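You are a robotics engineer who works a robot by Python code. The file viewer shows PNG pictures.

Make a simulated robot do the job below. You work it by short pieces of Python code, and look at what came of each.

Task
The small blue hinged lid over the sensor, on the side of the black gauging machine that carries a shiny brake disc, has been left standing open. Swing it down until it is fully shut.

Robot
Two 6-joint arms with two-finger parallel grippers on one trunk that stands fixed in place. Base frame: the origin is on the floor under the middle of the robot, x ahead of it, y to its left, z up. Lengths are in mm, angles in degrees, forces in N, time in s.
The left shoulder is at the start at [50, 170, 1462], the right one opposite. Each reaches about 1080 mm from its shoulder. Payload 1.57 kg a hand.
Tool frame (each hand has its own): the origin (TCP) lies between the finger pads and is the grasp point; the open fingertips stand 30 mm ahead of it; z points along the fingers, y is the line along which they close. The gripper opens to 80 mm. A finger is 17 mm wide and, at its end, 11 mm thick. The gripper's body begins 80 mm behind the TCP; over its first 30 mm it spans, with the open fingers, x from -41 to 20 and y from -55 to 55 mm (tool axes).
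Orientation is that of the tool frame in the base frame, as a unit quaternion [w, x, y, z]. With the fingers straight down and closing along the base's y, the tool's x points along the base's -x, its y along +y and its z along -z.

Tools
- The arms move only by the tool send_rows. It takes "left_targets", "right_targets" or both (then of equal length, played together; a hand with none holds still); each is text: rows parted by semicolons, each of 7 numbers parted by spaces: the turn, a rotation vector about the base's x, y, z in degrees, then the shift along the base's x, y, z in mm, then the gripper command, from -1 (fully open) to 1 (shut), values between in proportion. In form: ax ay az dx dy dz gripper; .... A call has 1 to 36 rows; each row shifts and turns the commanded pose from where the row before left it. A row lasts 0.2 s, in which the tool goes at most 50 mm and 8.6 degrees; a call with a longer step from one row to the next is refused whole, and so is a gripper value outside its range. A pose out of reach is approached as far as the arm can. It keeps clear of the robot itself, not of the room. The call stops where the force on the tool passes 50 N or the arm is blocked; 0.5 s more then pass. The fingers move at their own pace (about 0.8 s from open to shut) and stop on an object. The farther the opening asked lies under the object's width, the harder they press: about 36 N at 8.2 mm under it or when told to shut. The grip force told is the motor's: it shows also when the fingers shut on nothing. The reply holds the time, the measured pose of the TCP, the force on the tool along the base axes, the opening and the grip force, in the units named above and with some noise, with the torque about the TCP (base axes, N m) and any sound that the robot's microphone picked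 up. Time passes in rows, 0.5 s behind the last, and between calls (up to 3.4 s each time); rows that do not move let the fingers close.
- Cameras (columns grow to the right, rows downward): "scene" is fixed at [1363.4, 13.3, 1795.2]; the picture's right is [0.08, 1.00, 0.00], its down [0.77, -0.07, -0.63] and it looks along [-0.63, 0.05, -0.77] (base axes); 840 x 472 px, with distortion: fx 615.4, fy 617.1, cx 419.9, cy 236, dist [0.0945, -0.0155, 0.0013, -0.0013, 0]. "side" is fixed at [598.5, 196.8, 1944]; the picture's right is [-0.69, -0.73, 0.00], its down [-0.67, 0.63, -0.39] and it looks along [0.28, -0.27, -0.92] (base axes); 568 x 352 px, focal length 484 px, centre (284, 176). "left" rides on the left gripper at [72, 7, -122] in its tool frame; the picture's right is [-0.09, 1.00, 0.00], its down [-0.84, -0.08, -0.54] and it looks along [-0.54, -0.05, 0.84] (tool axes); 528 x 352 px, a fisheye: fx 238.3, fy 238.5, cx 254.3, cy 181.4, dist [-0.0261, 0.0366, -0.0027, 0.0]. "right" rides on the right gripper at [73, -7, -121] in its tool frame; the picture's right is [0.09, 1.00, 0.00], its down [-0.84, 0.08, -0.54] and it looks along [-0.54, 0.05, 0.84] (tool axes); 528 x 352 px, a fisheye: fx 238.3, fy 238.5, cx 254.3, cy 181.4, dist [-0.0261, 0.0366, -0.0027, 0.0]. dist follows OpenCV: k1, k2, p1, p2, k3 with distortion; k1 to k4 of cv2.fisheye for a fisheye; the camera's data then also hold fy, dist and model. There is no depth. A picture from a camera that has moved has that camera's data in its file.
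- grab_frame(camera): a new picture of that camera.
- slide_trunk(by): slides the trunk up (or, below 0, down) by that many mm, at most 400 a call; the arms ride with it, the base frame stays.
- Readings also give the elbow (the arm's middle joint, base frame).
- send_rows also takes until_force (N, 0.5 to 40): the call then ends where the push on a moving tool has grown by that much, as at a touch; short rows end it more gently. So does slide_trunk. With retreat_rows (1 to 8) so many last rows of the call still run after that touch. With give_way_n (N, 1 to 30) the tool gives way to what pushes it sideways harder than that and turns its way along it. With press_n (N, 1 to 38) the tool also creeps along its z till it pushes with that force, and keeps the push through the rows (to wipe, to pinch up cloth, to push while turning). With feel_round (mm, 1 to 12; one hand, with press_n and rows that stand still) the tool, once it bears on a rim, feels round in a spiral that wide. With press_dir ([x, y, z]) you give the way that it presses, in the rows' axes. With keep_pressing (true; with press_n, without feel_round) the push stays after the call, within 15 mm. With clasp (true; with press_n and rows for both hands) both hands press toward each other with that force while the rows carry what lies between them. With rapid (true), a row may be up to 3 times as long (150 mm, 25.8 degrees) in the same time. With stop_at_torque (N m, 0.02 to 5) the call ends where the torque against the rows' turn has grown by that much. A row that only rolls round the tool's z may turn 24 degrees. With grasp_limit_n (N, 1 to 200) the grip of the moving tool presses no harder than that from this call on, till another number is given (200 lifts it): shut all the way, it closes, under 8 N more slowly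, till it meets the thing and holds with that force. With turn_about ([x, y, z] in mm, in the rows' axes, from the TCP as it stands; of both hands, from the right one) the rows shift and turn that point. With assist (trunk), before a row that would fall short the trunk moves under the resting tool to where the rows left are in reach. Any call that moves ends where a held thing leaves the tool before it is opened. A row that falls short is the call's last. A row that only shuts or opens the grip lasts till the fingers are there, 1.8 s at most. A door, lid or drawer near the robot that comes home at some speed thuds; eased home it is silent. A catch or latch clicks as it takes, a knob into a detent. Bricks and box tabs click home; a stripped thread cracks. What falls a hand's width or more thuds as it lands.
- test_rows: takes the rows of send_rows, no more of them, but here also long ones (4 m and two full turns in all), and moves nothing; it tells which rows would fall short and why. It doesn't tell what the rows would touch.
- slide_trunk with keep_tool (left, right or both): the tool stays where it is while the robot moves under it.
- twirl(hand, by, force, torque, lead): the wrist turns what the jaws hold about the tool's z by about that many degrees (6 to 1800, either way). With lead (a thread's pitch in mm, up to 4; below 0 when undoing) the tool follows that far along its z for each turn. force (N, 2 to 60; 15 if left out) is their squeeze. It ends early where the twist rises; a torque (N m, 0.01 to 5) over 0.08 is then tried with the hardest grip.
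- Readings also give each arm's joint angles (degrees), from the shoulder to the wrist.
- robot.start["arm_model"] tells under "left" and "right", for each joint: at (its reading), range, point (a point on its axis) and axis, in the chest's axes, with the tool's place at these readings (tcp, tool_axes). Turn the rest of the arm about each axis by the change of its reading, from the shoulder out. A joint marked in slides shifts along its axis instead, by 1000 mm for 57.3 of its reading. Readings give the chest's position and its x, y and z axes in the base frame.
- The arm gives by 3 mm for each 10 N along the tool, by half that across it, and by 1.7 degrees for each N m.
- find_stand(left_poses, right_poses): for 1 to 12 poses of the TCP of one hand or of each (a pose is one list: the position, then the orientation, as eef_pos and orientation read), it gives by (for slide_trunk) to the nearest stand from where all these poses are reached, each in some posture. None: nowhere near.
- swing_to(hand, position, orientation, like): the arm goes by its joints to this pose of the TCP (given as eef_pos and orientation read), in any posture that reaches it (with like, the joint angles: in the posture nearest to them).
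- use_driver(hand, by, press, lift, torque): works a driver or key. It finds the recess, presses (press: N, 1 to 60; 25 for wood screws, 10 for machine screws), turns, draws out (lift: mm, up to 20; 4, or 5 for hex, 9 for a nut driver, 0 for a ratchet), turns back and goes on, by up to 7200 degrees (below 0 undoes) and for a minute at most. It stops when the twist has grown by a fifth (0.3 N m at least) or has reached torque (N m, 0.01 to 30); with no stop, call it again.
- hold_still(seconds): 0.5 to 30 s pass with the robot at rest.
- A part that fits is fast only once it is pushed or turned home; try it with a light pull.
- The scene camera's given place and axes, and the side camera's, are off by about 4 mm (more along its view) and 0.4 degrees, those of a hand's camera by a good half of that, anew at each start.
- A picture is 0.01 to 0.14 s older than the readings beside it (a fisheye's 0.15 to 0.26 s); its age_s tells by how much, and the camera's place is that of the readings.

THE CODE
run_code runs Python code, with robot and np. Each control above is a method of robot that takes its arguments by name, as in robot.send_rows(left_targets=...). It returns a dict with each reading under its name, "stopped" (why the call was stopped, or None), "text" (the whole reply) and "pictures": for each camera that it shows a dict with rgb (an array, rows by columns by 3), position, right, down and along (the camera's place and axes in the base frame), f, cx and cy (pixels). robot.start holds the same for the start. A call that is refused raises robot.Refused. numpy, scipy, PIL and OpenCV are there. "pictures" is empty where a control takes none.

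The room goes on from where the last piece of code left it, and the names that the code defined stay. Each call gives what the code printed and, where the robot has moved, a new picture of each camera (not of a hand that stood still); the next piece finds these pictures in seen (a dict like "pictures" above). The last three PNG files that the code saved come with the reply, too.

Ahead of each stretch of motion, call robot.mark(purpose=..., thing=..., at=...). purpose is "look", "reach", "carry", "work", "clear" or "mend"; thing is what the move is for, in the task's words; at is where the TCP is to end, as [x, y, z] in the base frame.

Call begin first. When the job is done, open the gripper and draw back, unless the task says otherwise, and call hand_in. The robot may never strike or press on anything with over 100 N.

Request:
begin()

```text
The code runs in /workdir/runs/start0.
t: 0.0
left_eef_pos: [682.9, 398.5, 1239.9]
left_orientation: [0.0, 0.0, 1.0, 0.0]
left_ft_force: [0.0, 0.0, -1.8]
left_moment: [0.01, 0.0, 0.01]
left_opening: 80.3
left_grip_force: 0.0
left_joint angles: [19.9, 0.0, 6.6, 8.9, 0.0, -90.0, -19.9]
left_elbow: [586.4, 363.1, 1463.9]
right_eef_pos: [751.7, -230.2, 1239.9]
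right_orientation: [-0.001, 0.0, 1.0, 0.0]
right_ft_force: [0.3, 0.5, -0.3]
right_moment: [-0.05, -0.02, 0.01]
right_opening: 79.9
right_grip_force: 0.0
right_joint angles: [5.0, 0.0, 7.8, 9.6, 0.0, -90.0, -5.0]
right_elbow: [652.4, -223.1, 1460.4]
trunk travel left (down, up): [-967.0, 3.0]
chest position: [2.8, 0.4, 1462.4]
chest axes: [[1.0, 0.0, -0.0016], [0.0, 1.0, -0.0003], [0.0016, 0.0003, 1.0]]
at 0 s; pictures: scene, right, left, side
```

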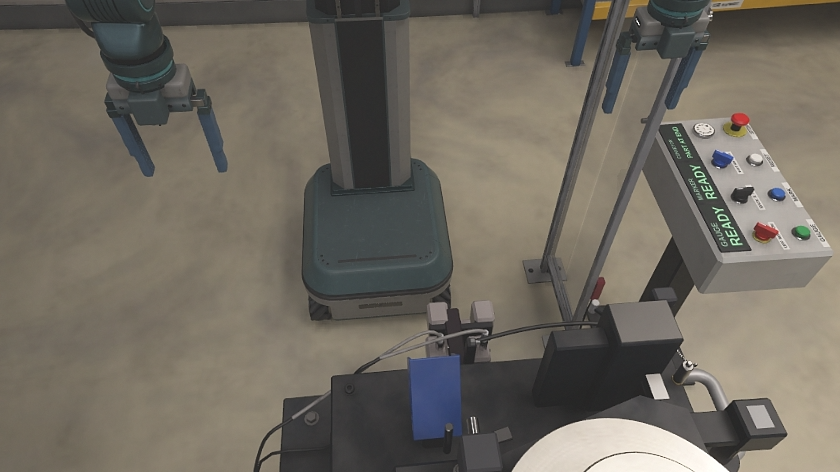

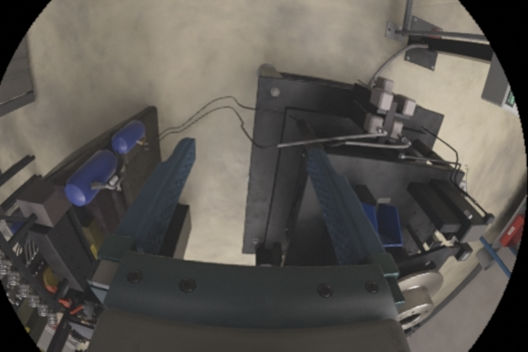

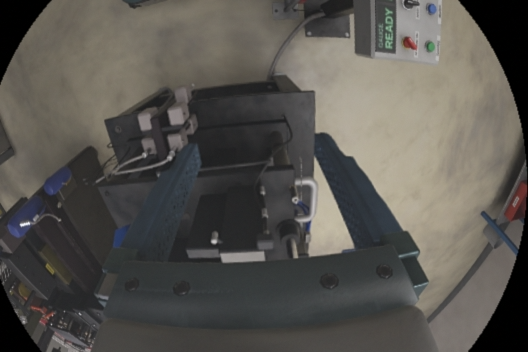

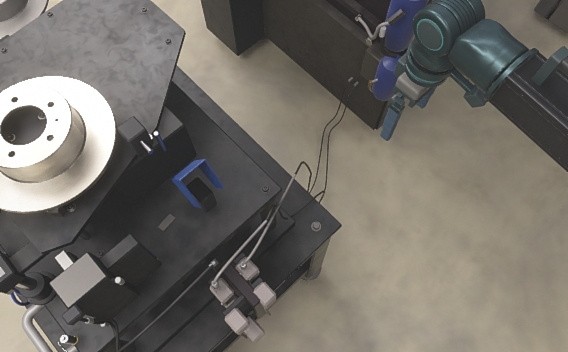

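```python
from PIL import Image
import cv2
P=robot.start['pictures']
for k,v in P.items():
    print(k,{a:b for a,b in v.items() if a!='rgb'})
def crop(p,box,s,name):
    im=Image.fromarray(p['rgb']).crop(box); im=im.resize((im.width*s,im.height*s),Image.BICUBIC)
    a=np.array(im).astype(float); a=255*(a/255)**0.65
    Image.fromarray(a.astype(np.uint8)).save(name)
crop(P['scene'],(380,330,520,472),7,'a.png')
crop(P['side'],(140,130,250,230),9,'b.png')
crop(P['right'],(330,170,440,280),8,'c.png')
print(robot.start['arm_model'])
```

```text
scene {'position': array([1363.4,   13.3, 1795.2]), 'right': array([0.0847, 0.9964, 0.    ]), 'down': array([ 0.772 , -0.0656, -0.6322]), 'along': array([-0.63  ,  0.0536, -0.7748]), 'f': 615.4, 'cx': 419.9, 'cy': 236.0, 'fy': 617.1, 'dist': array([ 0.0945, -0.0155,  0.0013, -0.0013,  0.    ]), 'model': 'radial', 'age_s': 0.068}
right {'position': array([ 680.5, -235.7, 1361. ]), 'right': array([-0.092 ,  0.9958,  0.0016]), 'down': array([0.8382, 0.0766, 0.54  ]), 'along': array([ 0.5376,  0.051 , -0.8416]), 'f': 238.3, 'cx': 254.3, 'cy': 181.4, 'fy': 238.5, 'dist': array([-0.0261,  0.0366, -0.0027,  0.    ]), 'model': 'fisheye', 'age_s': 0.237}
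left {'position': array([ 611.8,  404.8, 1360.7]), 'right': array([0.0936, 0.9956, 0.0012]), 'down': array([ 0.8365, -0.0792,  0.5423]), 'along': array([ 0.5399, -0.0497, -0.8402]), 'f': 238.3, 'cx': 254.3, 'cy': 181.4, 'fy': 238.5, 'dist': array([-0.0261,  0.0366, -0.0027,  0.    ]), 'model': 'fisheye', 'age_s': 0.163}
side {'position': array([ 598.5,  196.8, 1944. ]), 'right': array([-0.6884, -0.7253,  0.    ]), 'down': array([-0.6685,  0.6345, -0.3879]), 'along': array([ 0.2814, -0.2671, -0.9217]), 'f': 483.6, 'cx': 284.0, 'cy': 176.0, 'age_s': 0.11}
{'left': {'at': [19.92, 0.01, 6.6, 8.93, 0.02, -89.95, -19.94], 'range': [[-107.0, 107.0], [0.0, 0.0], [0.0, 14.0], [0.0, 14.0], [-164.0, 164.0], [-115.0, 115.0], [-172.0, 172.0]], 'point': [[47.9, 169.7, -109.2], [47.7, 169.6, 0.8], [419.2, 304.3, 1.5], [584.5, 364.2, 1.7], [584.5, 364.2, 1.7], [678.5, 398.3, 1.9], [678.7, 398.3, -63.1]], 'axis': [[-0.0016, -0.0003, 1.0], [0.0, 0.0, 0.0], [0.9401, 0.3408, 0.0016], [0.9401, 0.3408, 0.0016], [-0.9401, -0.3408, -0.0016], [0.3408, -0.9401, 0.0006], [-0.0024, -0.0003, 1.0]], 'slides': [False, False, True, True, False, False, False], 'tcp': [679.1, 398.4, -218.1], 'tool_axes': [[-1.0, 0.0002, -0.0024], [0.0002, 1.0, 0.0003], [0.0024, 0.0003, -1.0]]}, 'right': {'at': [4.97, 0.01, 7.75, 9.63, 0.0, -89.97, -4.96], 'range': [[-107.0, 107.0], [0.0, 0.0], [0.0, 14.0], [0.0, 14.0], [-164.0, 164.0], [-115.0, 115.0], [-172.0, 172.0]], 'point': [[47.9, -170.3, -109.2], [47.7, -170.4, 0.8], [461.5, -206.3, 1.4], [648.9, -222.6, 1.7], [648.9, -222.6, 1.7], [748.5, -231.3, 1.8], [748.6, -231.3, -63.2]], 'axis': [[0.0016, 0.0003, -1.0], [0.0, 0.0, 0.0], [0.9963, -0.0866, 0.0015], [0.9963, -0.0866, 0.0015], [0.9963, -0.0866, 0.0015], [-0.0866, -0.9962, -0.0004], [0.0021, 0.0002, -1.0]], 'slides':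 [False, False, True, True, False, False, False], 'tcp': [748.9, -231.2, -218.2], 'tool_axes': [[-1.0, 0.0001, -0.0021], [0.0001, 1.0, 0.0002], [0.0021, 0.0002, -1.0]]}}
at 0 s; pictures: a.png, b.png, c.png
```

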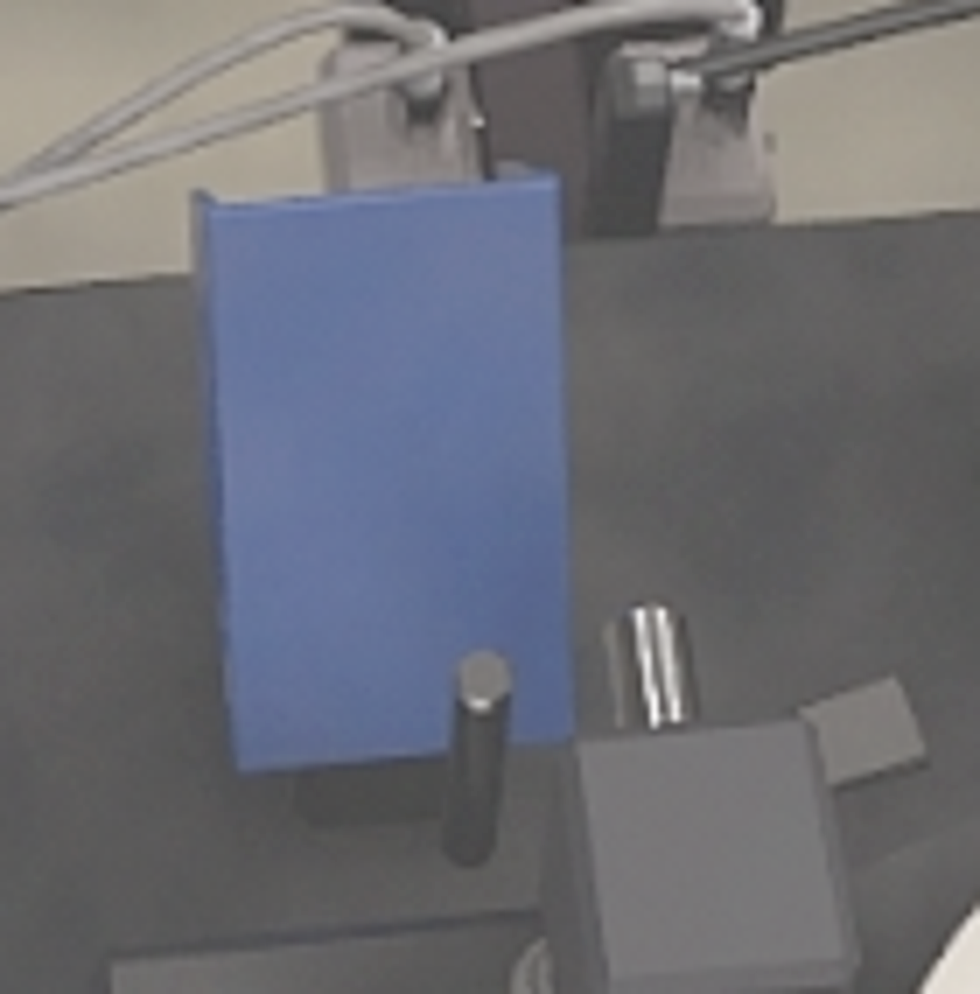

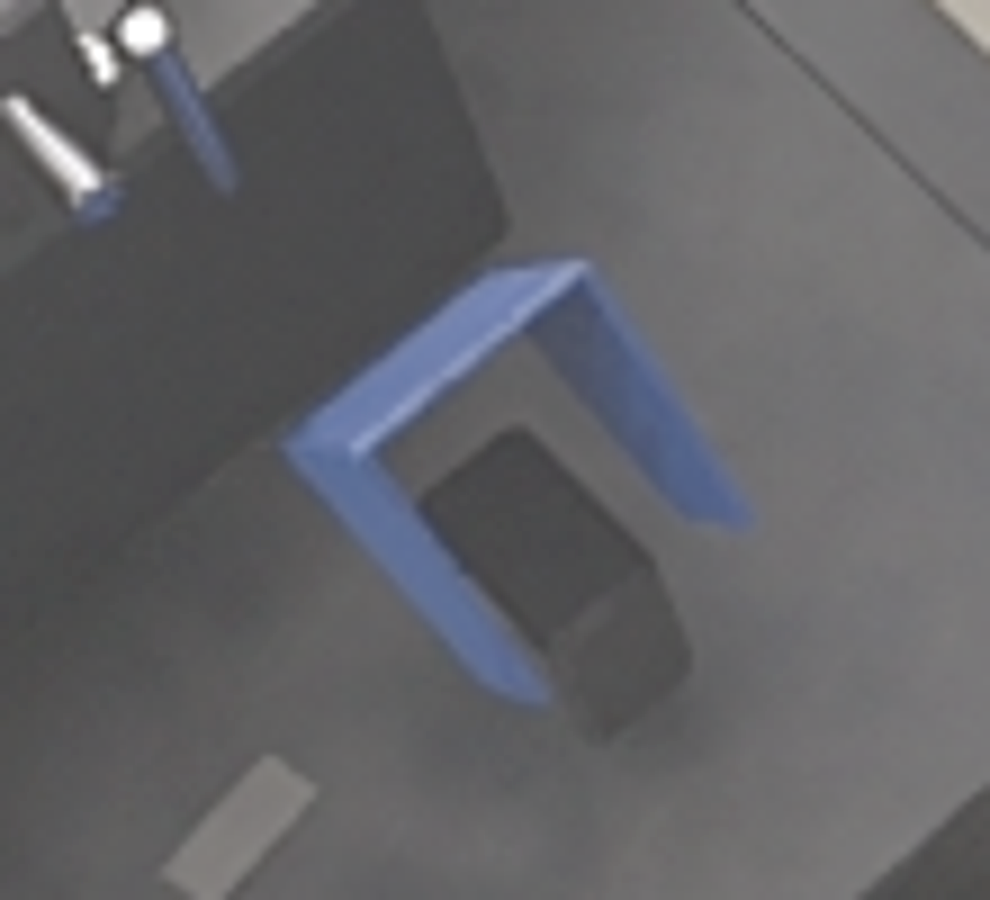

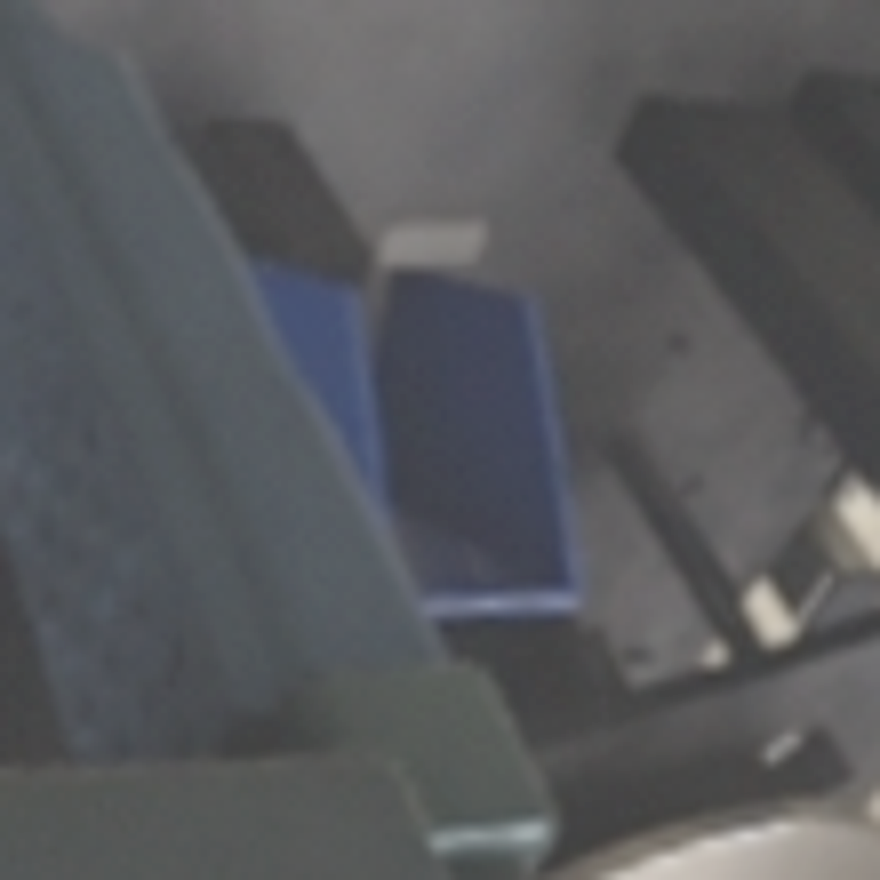

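```python
def avg(cam,n=8):
    fs=[]
    for i in range(n):
        r=robot.grab_frame(camera=cam); p=r['pictures'][cam]; fs.append(p['rgb'].astype(float))
    p=dict(p); p['f_rgb']=np.mean(fs,0); p['rgb']=np.round(p['f_rgb']).astype(np.uint8); return p
A={c:avg(c) for c in ['scene','side','right','left']}
def ray(p,u,v):
    fx=p['f'];fy=p.get('fy',fx)
    K=np.array([[fx,0,p['cx']],[0,fy,p['cy']],[0,0,1.]])
    pt=np.array([[[u,v]]],float)
    if p.get('model')=='fisheye': x,y=cv2.fisheye.undistortPoints(pt,K,np.array(p['dist'],float))[0,0]
    elif 'dist' in p: x,y=cv2.undistortPoints(pt,K,np.array(p['dist'],float))[0,0]
    else: x,y=(u-p['cx'])/fx,(v-p['cy'])/fy
    d=x*p['right']+y*p['down']+p['along']; return np.array(p['position'],float),d/np.linalg.norm(d)
def proj(p,X):
    X=np.atleast_2d(np.array(X,float))-p['position']
    c=np.stack([X@p['right'],X@p['down'],X@p['along']],1)
    fx=p['f'];fy=p.get('fy',fx)
    K=np.array([[fx,0,p['cx']],[0,fy,p['cy']],[0,0,1.]])
    if p.get('model')=='fisheye': return cv2.fisheye.projectPoints(c[:,None],np.zeros(3),np.zeros(3),K,np.array(p['dist'],float))[0][:,0]
    return cv2.projectPoints(c,np.zeros(3),np.zeros(3),K,np.array(p.get('dist',np.zeros(5)),float))[0][:,0]
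def tri(*obs):
    M=np.zeros((3,3));b=np.zeros(3);R=[ray(*o) for o in obs]
    for o,d in R:
        Q=np.eye(3)-np.outer(d,d);M+=Q;b+=Q@o
    X=np.linalg.solve(M,b)
    return X.round(1),[round(float(np.linalg.norm(np.cross(X-o,d))),1) for o,d in R]
sc=lambda x,y:(A['scene'],380+x/7-.5,330+y/7-.5)
sd=lambda x,y:(A['side'],140+x/9-.5,130+y/9-.5)
rt=lambda x,y:(A['right'],330+x/8-.5,170+y/8-.5)
print('top -y',tri(sc(210,208),sd(588,262)))
print('top +y',tri(sc(558,178),sd(352,452)),tri(sc(558,178),sd(352,452),rt(580,607)))
print('bot -y',tri(sc(238,772),sd(490,270)))
print('bot +y',tri(sc(575,738),sd(285,447)))
print('cheek tip +y top',tri(sd(545,705),rt(535,292)), tri(sd(545,705),rt(535,292),sc(505,163)))
print('cheek tip +y bot',tri(sd(480,690),rt(392,268)))
print('cheek tip -y top',tri(sd(755,522),rt(360,290)), tri(sd(755,522),rt(360,290),sc(195,190)))
def crop(p,box,s,name,g=0.6,gain=1):
    a=p.get('f_rgb',p['rgb']).astype(np.float32)[box[1]:box[3],box[0]:box[2]]
    a=cv2.resize(a,None,fx=s,fy=s,interpolation=cv2.INTER_CUBIC)
    a=255*np.clip(a*gain/255,0,1)**g
    Image.fromarray(a.astype(np.uint8)).save(name)
crop(A['side'],(60,60,360,352),4,'a.png',0.7,2)
crop(A['scene'],(260,280,720,472),3,'b.png',0.7,2)
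crop(A['left'],(80,130,240,290),6,'c.png',0.7,2)
```

```text
top -y (array([ 990.6,   34. , 1091.9]), [2.1, 2.1])
top +y (array([ 990.4,   98. , 1092.5]), [2.9, 2.9]) (array([ 988.4,   98.7, 1087.3]), [3.2, 5.0, 3.8])
bot -y (array([1052.7,   33.3,  989. ]), [1.9, 1.9])
bot +y (array([1051. ,   97.8,  987.4]), [2.1, 2.1])
cheek tip +y top (array([ 945.5,  100.4, 1010. ]), [4.8, 4.8]) (array([ 943.7,   97.6, 1012.7]), [5.6, 5.0, 3.4])
cheek tip +y bot (array([986.2, 101.9, 943.2]), [3.1, 3.1])
cheek tip -y top (array([ 945. ,   37.8, 1013.7]), [5.0, 5.0]) (array([ 944.4,   35.3, 1014.7]), [5.0, 5.9, 4.0])
at 0 s; pictures: a.png, b.png, c.png
```

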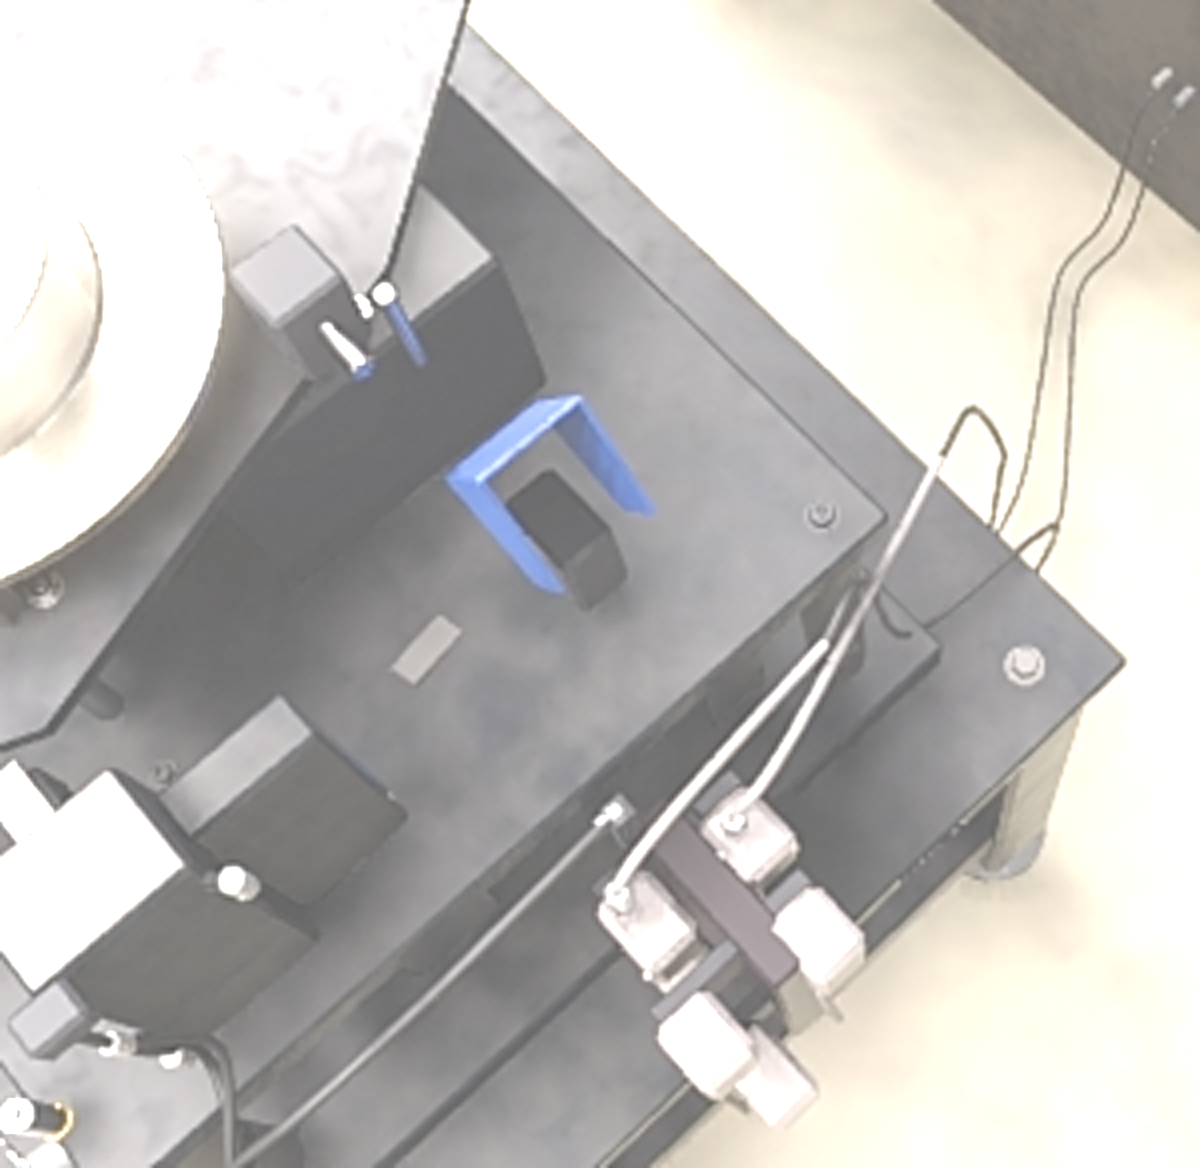

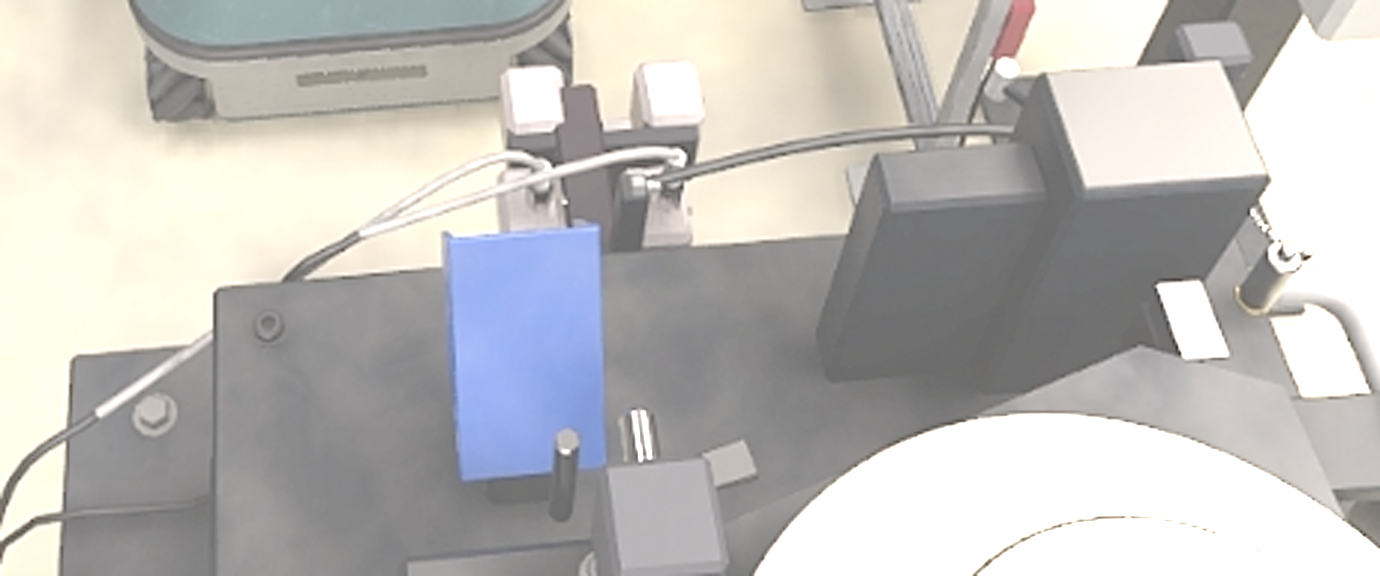

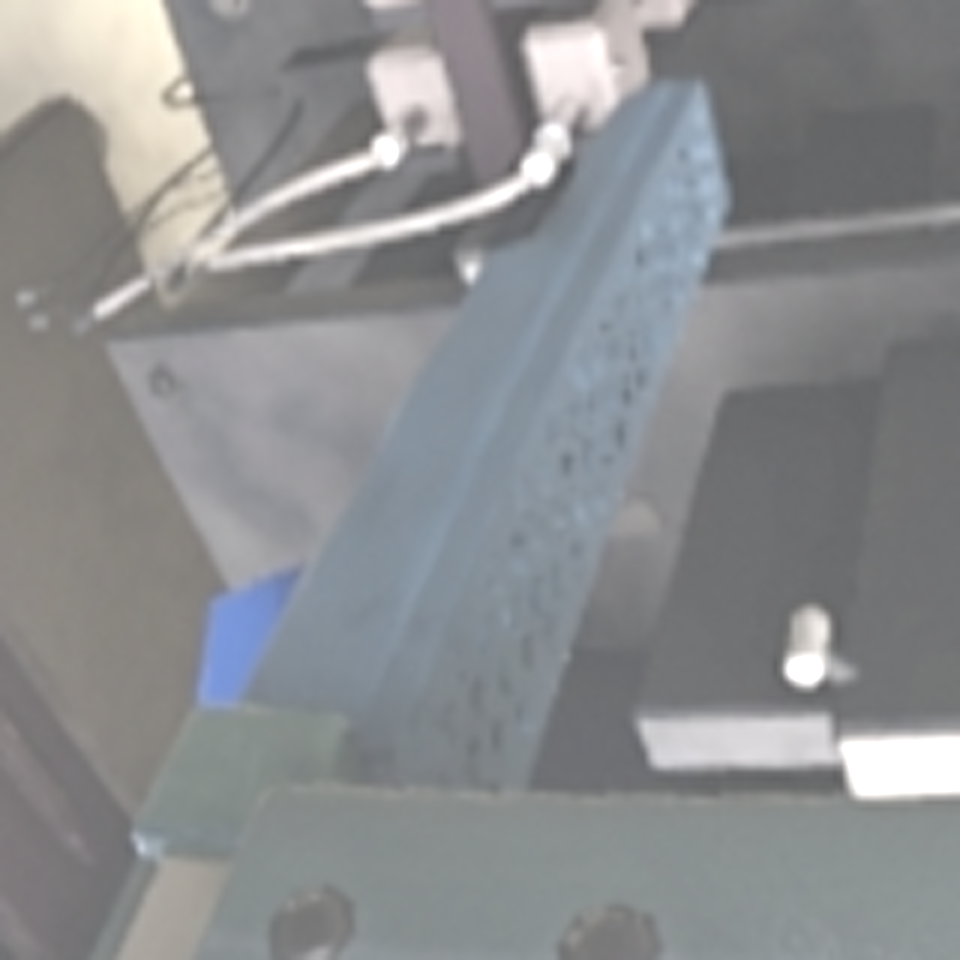

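```python
s4=lambda x,y:(A['side'],60+x/4-.5,60+y/4-.5)
c3=lambda x,y:(A['scene'],260+x/3-.5,280+y/3-.5)
l6=lambda x,y:(A['left'],80+x/6-.5,130+y/6-.5)
print('deck corner',tri(s4(885,518),c3(217,290)),tri(s4(885,518),c3(217,290),l6(105,343)))
print('deck bolt',tri(s4(820,513),c3(267,324)),tri(s4(820,513),c3(267,324),l6(163,380)))
print('rod top',tri(s4(384,292),c3(567,440)))
print('block top corner',tri(s4(335,275),c3(608,467)),tri(s4(273,326),c3(703,459)))
print('sticker',tri(s4(461,634),c3(702,452)),tri(s4(413,686),c3(743,441)))
print('big block corner',tri(s4(310,735),c3(875,155)),tri(s4(278,697),c3(890,203)))
print('big block2 corner',tri(s4(183,868),c3(1043,73)),tri(s4(108,772),c3(1085,190)))
def onz(o,z):
    p,d=ray(*o); return (p+d*(z-p[2])/d[2]).round(1)
for z in (905,910):
    print(z,[onz(sd(*q),z) for q in [(690,670),(600,742),(510,225)]],[onz(sc(*q),z) for q in [(310,825),(445,815)]])
for z in (950,960,970):
    print(z,[onz(sd(*q),z) for q in [(515,428),(655,560),(550,645),(420,500)]])
crop(A['side'],(110,100,240,230),8,'a.png',0.7,2)
crop(A['right'],(280,130,480,340),5,'b.png',0.7,2)
crop(A['scene'],(380,330,520,472),7,'c.png',0.7,2)
```

```text
deck corner (array([901.6, -84.6, 888.3]), [3.6, 3.6]) (array([900. , -85. , 878.1]), [5.1, 5.8, 4.2])
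deck bolt (array([927.4, -57.3, 896.7]), [3.9, 3.9]) (array([924.8, -57.9, 881. ]), [7.9, 7.0, 6.3])
rod top (array([1089. ,   71.5, 1113.8]), [2.3, 2.3])
block top corner (array([1105.1,   84.6, 1126. ]), [2.4, 2.4]) (array([1104.3,  121.2, 1123.9]), [3.5, 3.5])
sticker (array([1013.1,  148.3,  901.5]), [4.2, 4.2]) (array([1008.2,  178.7,  894.4]), [4.0, 4.0])
big block corner (array([ 953.4,  229.8, 1070.1]), [4.5, 4.5]) (array([ 978. ,  230.1, 1071.1]), [3.9, 3.9])
big block2 corner (array([ 932.7,  305.1, 1096.3]), [4.2, 4.2]) (array([ 991.2,  305.3, 1096.2]), [3.3, 3.3])
905 [array([971.9,  55.2, 905. ]), array([972.9,  84. , 905. ]), array([1099.5,    8.9,  905. ])] [array([1031.9,   47.3,  905. ]), array([1032.3,   75.3,  905. ])]
910 [array([970.1,  55.8, 910. ]), array([971.1,  84.5, 910. ]), array([1097.1,    9.8,  910. ])] [array([1033.8,   47.1,  910. ]), array([1034.1,   75. ,  910. ])]
950 [array([1034. ,   51.5,  950. ]), array([983.4,  49. , 950. ]), array([984. ,  81.8, 950. ]), array([1035.2,   80.7,  950. ])]
960 [array([1029.6,   53. ,  960. ]), array([979.5,  50.5, 960. ]), array([980.1,  82.9, 960. ]), array([1030.8,   81.9,  960. ])]
970 [array([1025.2,   54.5,  970. ]), array([975.6,  52. , 970. ]), array([976.3,  84.1, 970. ]), array([1026.4,   83.1,  970. ])]
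at 0 s; pictures: a.png, b.png, c.png
```

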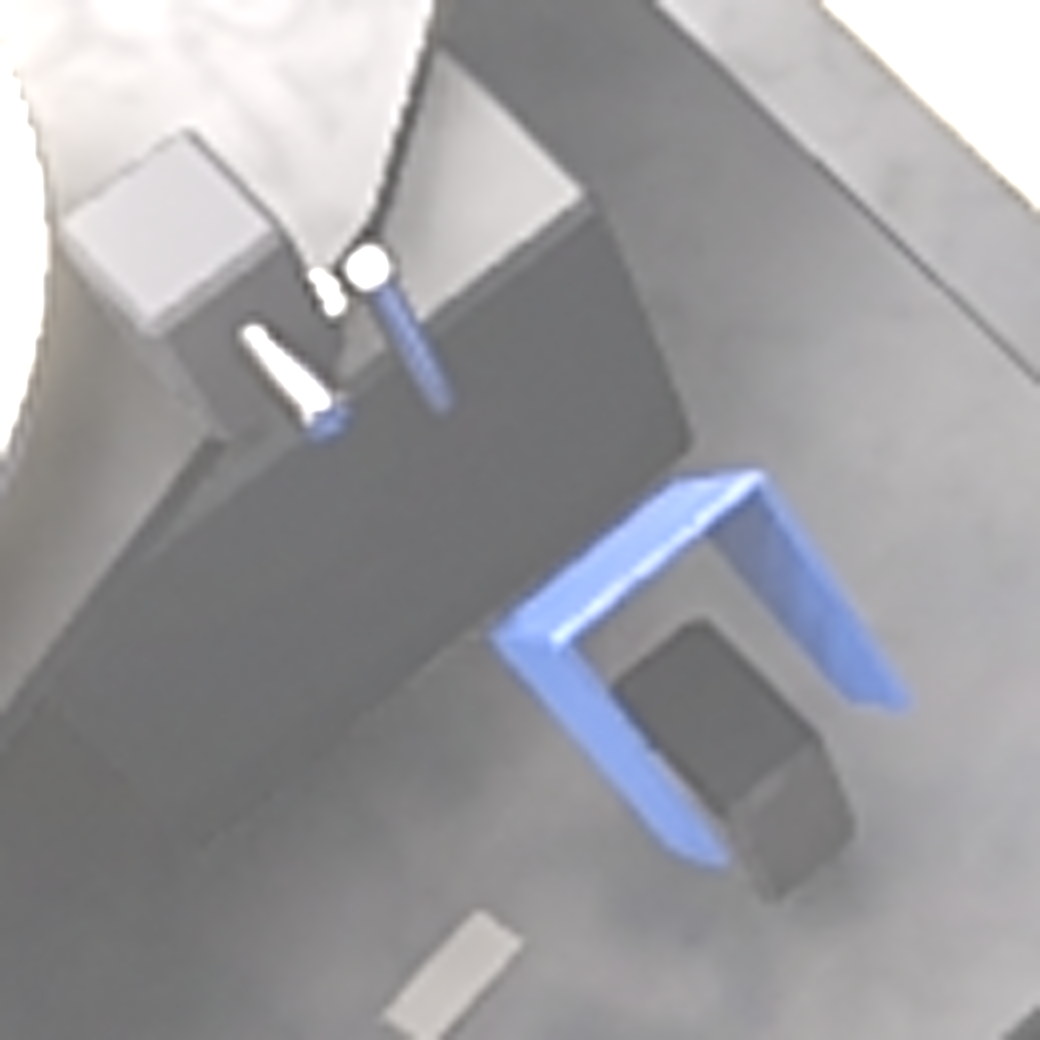

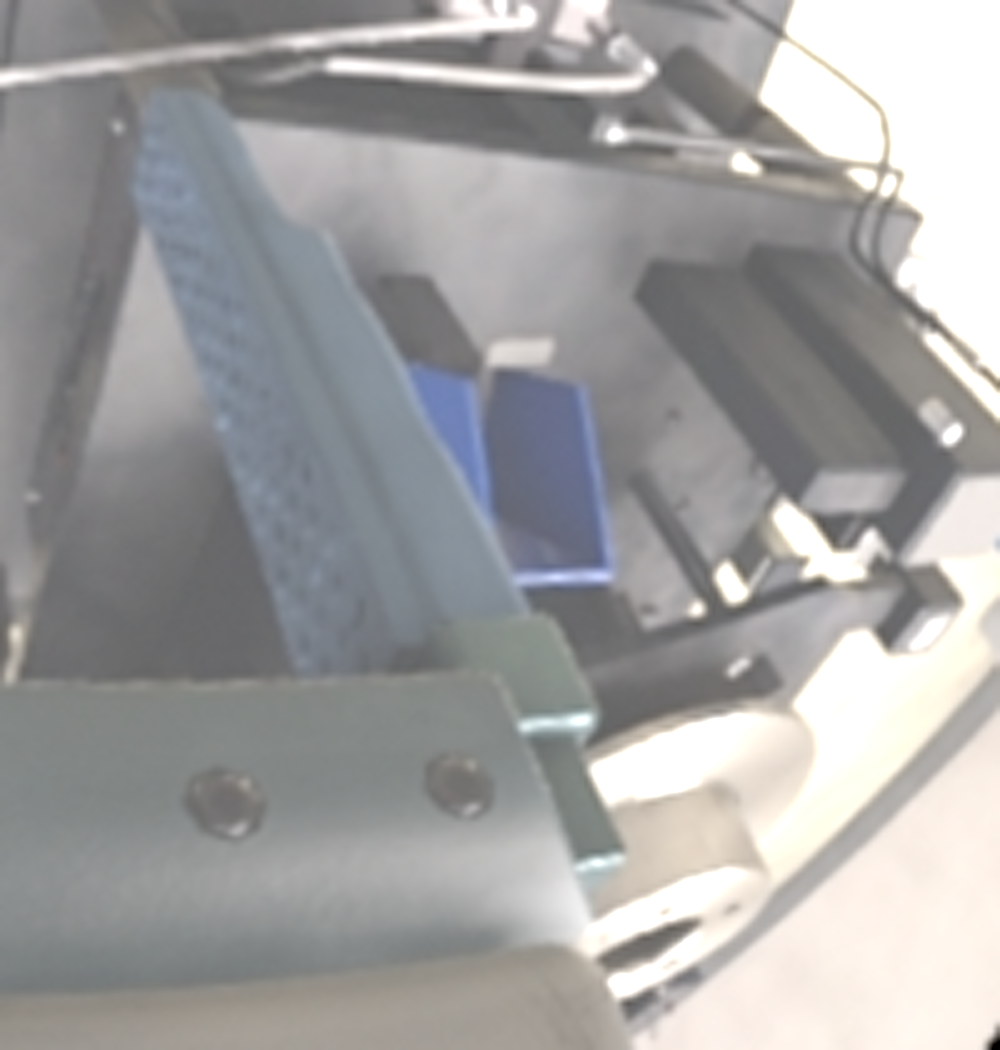

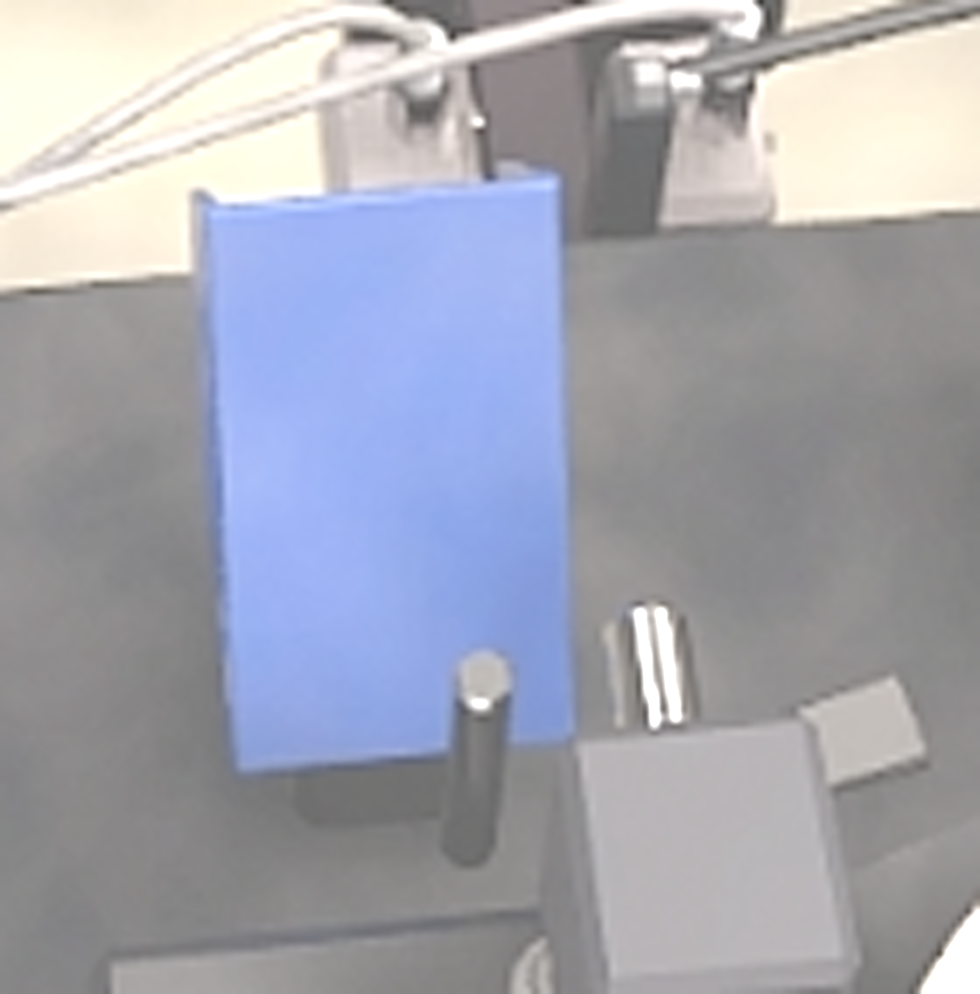

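```python
from scipy.spatial.transform import Rotation as Rot
def T(**k):
    try:
        r=robot.test_rows(**k); print(r['text'])
    except robot.Refused as e: print('REF',e)
T(left_targets=';'.join(['0 0 0 0 0 -20 -1']*12))
T(left_targets='0 -25 0 310 -332 -20 1; 0 0 0 0 0 -50 1; 0 0 0 0 0 -50 1')
R0=Rot.from_quat([0,1,0,0])
def quat(R): q=R.as_quat(); return [q[3],q[0],q[1],q[2]]
def pose(tip,th,yaw=0):
    R=Rot.from_euler('z',yaw,degrees=True)*Rot.from_euler('y',-th,degrees=True)*R0
    return list(np.array(tip)-30*R.as_matrix()[:,2])+quat(R)
for ps in ([pose([1020,66,1075],25)],[pose([950,66,988],25)],[pose([1020,66,1075],25),pose([950,66,988],25)],[pose([1020,66,1075],28),pose([950,66,988],10)]):
    print(robot.find_stand(left_poses=ps)['text'],'|',robot.find_stand(right_poses=ps)['text'])
S=A['scene']
print('guard foot',onz((S,545,270),0),onz((S,565,350),0))
print('tube',tri(s4(942,458),c3(98,413)))
```

```text
left hand would fall short: row 1, 2, 3, 4, 5, 6, 7, 8, 9, 10, 11, 12 (row 1: the arm can't take that pose from this posture; short by 20.0 mm and 0.0 degrees; no clear posture reaches the last pose from here; with assist the robot looks for a place from which the rows are in reach)
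left hand would fall short: row 1, 2, 3 (row 1: the arm can't take that pose from this posture; short by 398.0 mm and 22.0 degrees; no clear posture reaches the last pose from here; with assist the robot looks for a place from which the rows are in reach)
by: None | by: None
by: None | by: None
by: None | by: None
by: None | by: None
guard foot [ 98.1 571.9   0. ] [418.4 567.1   0. ]
tube (array([ 928.8, -158.2,  811.1]), [2.5, 2.5])
at 0 s; pictures: scene, side
```

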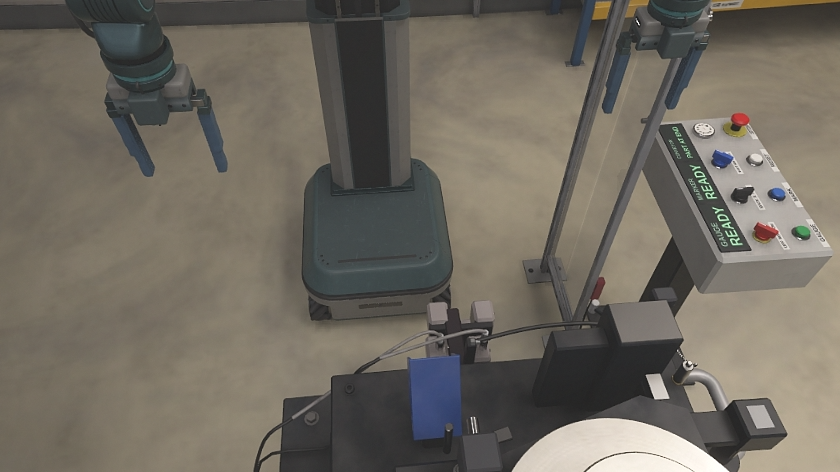

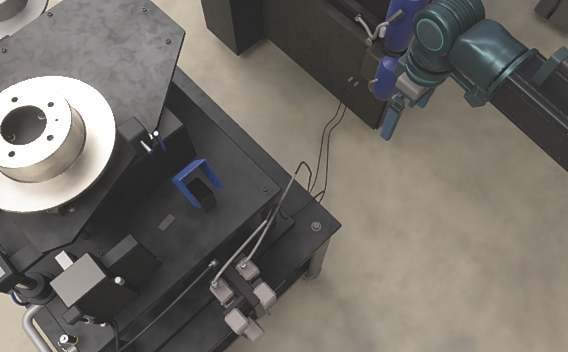

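```python
st=robot.start
print({k:v for k,v in st.items() if k not in('pictures','text','arm_model')})
L=220.0
def Rof(th,yaw=0): return Rot.from_euler('z',yaw,degrees=True)*Rot.from_euler('y',-th,degrees=True)*R0
def Rq(q): return Rot.from_quat([q[1],q[2],q[3],q[0]])
def mkrows(p0,Ra,poses,g):
    out=[]
    for i,(p,R) in enumerate(poses):
        rv=(R*Ra.inv()).as_rotvec(degrees=True); d=np.array(p)-p0
        gi=g[i] if hasattr(g,'__len__') else g
        out.append(' '.join('%.3f'%x for x in [*rv,*d,gi])); p0=np.array(p);Ra=R
    return '; '.join(out)
p0=np.array(st['left_eef_pos']);Ra=Rq(st['left_orientation'])
w0=p0-L*Ra.as_matrix()[:,2];print(w0)
for wx in (850,880,900,915,925,935):
    ps=[]
    for s in np.linspace(0,1,13)[1:]:
        R=Rof(30*s); w=w0+(np.array([wx,66,w0[2]])-w0)*s
        ps.append((w+L*R.as_matrix()[:,2],R))
    print(wx,end=' ');T(left_targets=mkrows(p0,Ra,ps,1))
for dz in (1,2,3,5,10): 
    print(dz,end=' ');T(left_targets=f'0 0 0 0 0 {-dz} -1')
```

```text
{'stopped': None, 't': 0.0, 'left_eef_pos': [682.9, 398.5, 1239.9], 'left_orientation': [0.0, 0.0, 1.0, 0.0], 'left_ft_force': [0.0, 0.0, -1.8], 'left_moment': [0.01, 0.0, 0.01], 'left_opening': 80.3, 'left_grip_force': 0.0, 'left_joint angles': [19.9, 0.0, 6.6, 8.9, 0.0, -90.0, -19.9], 'left_elbow': [586.4, 363.1, 1463.9], 'right_eef_pos': [751.7, -230.2, 1239.9], 'right_orientation': [-0.001, 0.0, 1.0, 0.0], 'right_ft_force': [0.3, 0.5, -0.3], 'right_moment': [-0.05, -0.02, 0.01], 'right_opening': 79.9, 'right_grip_force': 0.0, 'right_joint angles': [5.0, 0.0, 7.8, 9.6, 0.0, -90.0, -5.0], 'right_elbow': [652.4, -223.1, 1460.4], 'trunk travel left (down, up)': [-967.0, 3.0], 'chest position': [2.8, 0.4, 1462.4], 'chest axes': [[1.0, 0.0, -0.0016], [0.0, 1.0, -0.0003], [0.0016, 0.0003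, 1.0]]}
[ 682.9  398.5 1459.9]
850 every row is in reach
880 every row is in reach
900 every row is in reach
915 every row is in reach
925 left hand would fall short: row 12 (row 12: joint 2, 3 at its end (1 is at the shoulder); short by 11.0 mm and 0.0 degrees; no clear posture reaches the last pose from here; with assist the robot looks for a place from which the rows are in reach)
935 left hand would fall short: row 12 (row 12: joint 2, 3 at its end (1 is at the shoulder); short by 30.0 mm and 2.0 degrees; no clear posture reaches the last pose from here; with assist the robot looks for a place from which the rows are in reach)
1 every row is in reach
2 every row is in reach
3 every row is in reach
5 left hand would fall short: row 1 (row 1: the arm can't take that pose from this posture; short by 5.0 mm and 0.0 degrees; no clear posture reaches the last pose from here; with assist the robot looks for a place from which the rows are in reach)
10 left hand would fall short: row 1 (row 1: the arm can't take that pose from this posture; short by 10.0 mm and 0.0 degrees; no clear posture reaches the last pose from here; with assist the robot looks for a place from which the rows are in reach)
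at 0 s; pictures: scene, side
```

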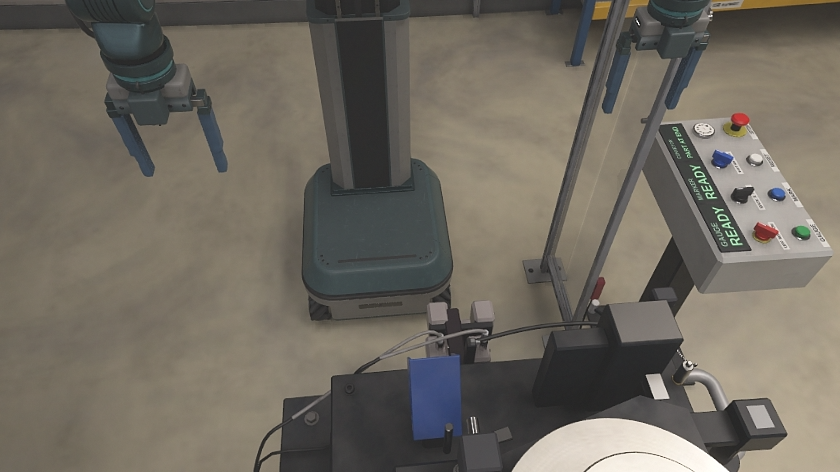

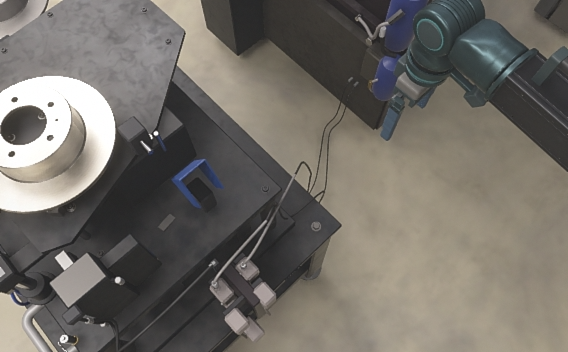

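```python
th0=66
wt=np.array([1012-250*np.sin(np.radians(th0)),66,w0[2]])
N=16
ps=[];gs=[]
for t in np.linspace(0,1,N+1)[1:]:
    s=t*t*(3-2*t)
    R=Rof(th0*s); w=w0+(wt-w0)*s
    ps.append((w+L*R.as_matrix()[:,2],R)); gs.append(min(1,-1+2*t/0.6))
rows=mkrows(p0,Ra,ps,gs)
tr=robot.test_rows(left_targets=rows)['text'];print(tr,ps[-1][0])
if 'every row' in tr:
    robot.mark(purpose='reach',thing='small blue hinged lid',at=[float(x) for x in ps[-1][0]])
    r=robot.send_rows(left_targets=rows);print(r['text'])
```

```text
every row is in reach [ 984.59363627   66.         1370.41793852]
t: 4.2
left_eef_pos: [983.9, 66.6, 1370.6]
left_orientation: [0.546, -0.001, 0.838, -0.001]
left_ft_force: [-0.7, 0.1, 0.4]
left_moment: [-0.02, 0.01, 0.03]
left_opening: 0.1
left_grip_force: 27.9
left_joint angles: [-8.1, 0.0, 8.6, 10.7, -17.8, -25.2, 19.6]
left_elbow: [683.9, 80.3, 1463.3]
right_eef_pos: [751.9, -230.5, 1239.6]
right_orientation: [-0.001, 0.0, 1.0, 0.0]
right_ft_force: [0.0, -1.1, -0.7]
right_moment: [0.03, 0.02, 0.01]
right_opening: 79.9
right_grip_force: 0.0
right_joint angles: [4.9, 0.0, 7.8, 9.6, 0.0, -90.0, -4.9]
right_elbow: [652.4, -223.1, 1460.4]
left joints allow a turn about the tool's z of: [190.0, -150.0]
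trunk travel left (down, up): [-967.0, 3.0]
chest position: [3.9, -0.6, 1461.6]
chest axes: [[1.0, 0.0, -0.0017], [0.0, 1.0, 0.0003], [0.0017, -0.0003, 1.0]]
at 4 s; pictures: scene, left, side
```

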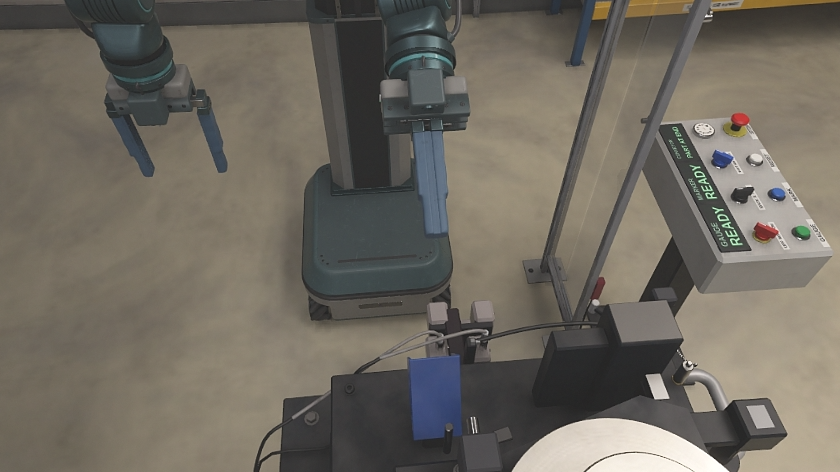

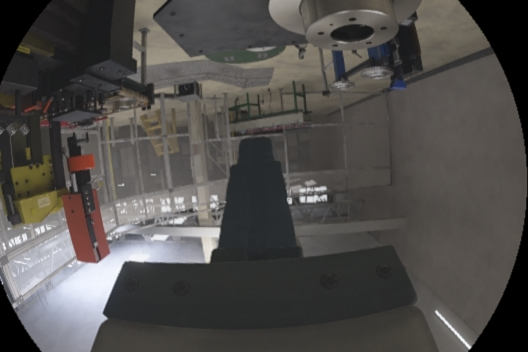

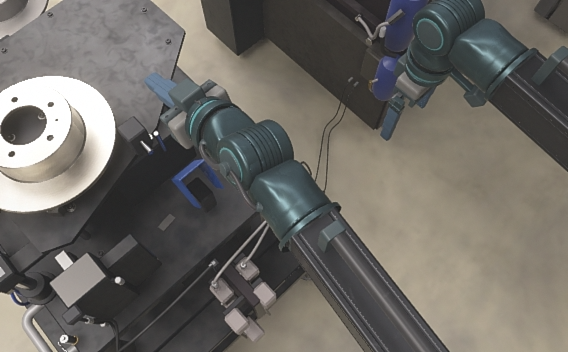

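```python
def tipof(r,h='left'):
    R=Rq(r[h+'_orientation']).as_matrix(); return np.array(r[h+'_eef_pos'])+30*R[:,2],R
tp,Rm=tipof(r)
cs=[tp+a*8.5*Rm[:,0]+b*11*Rm[:,1] for a,b in((1,1),(1,-1),(-1,-1),(-1,1))]
def over(p,box,s,name,polys,g=0.7,gain=1.5):
    crop(p,box,s,name,g,gain); a=np.array(Image.open(name))
    for q in polys:
        uv=(proj(p,q)+.5-np.array(box[:2]))*s
        cv2.polylines(a,[uv.round().astype(np.int32)],True,(255,0,0),1)
    Image.fromarray(a).save(name)
over(seen['scene'],(400,190,470,260),10,'a.png',[cs])
over(seen['side'],(125,55,195,125),10,'b.png',[cs])
box=[[700,-290,955],[800,-290,955],[800,-170,955],[700,-170,955]]
over(seen['side'],(0,0,568,352),2,'c.png',[box])
print(proj(seen['scene'],box))
```

```text
[[207.80080471 259.18389688]
 [199.14066609 309.53731711]
 [276.53519464 303.58591946]
 [280.32035748 254.23520642]]
at 4 s; pictures: a.png, b.png, c.png
```

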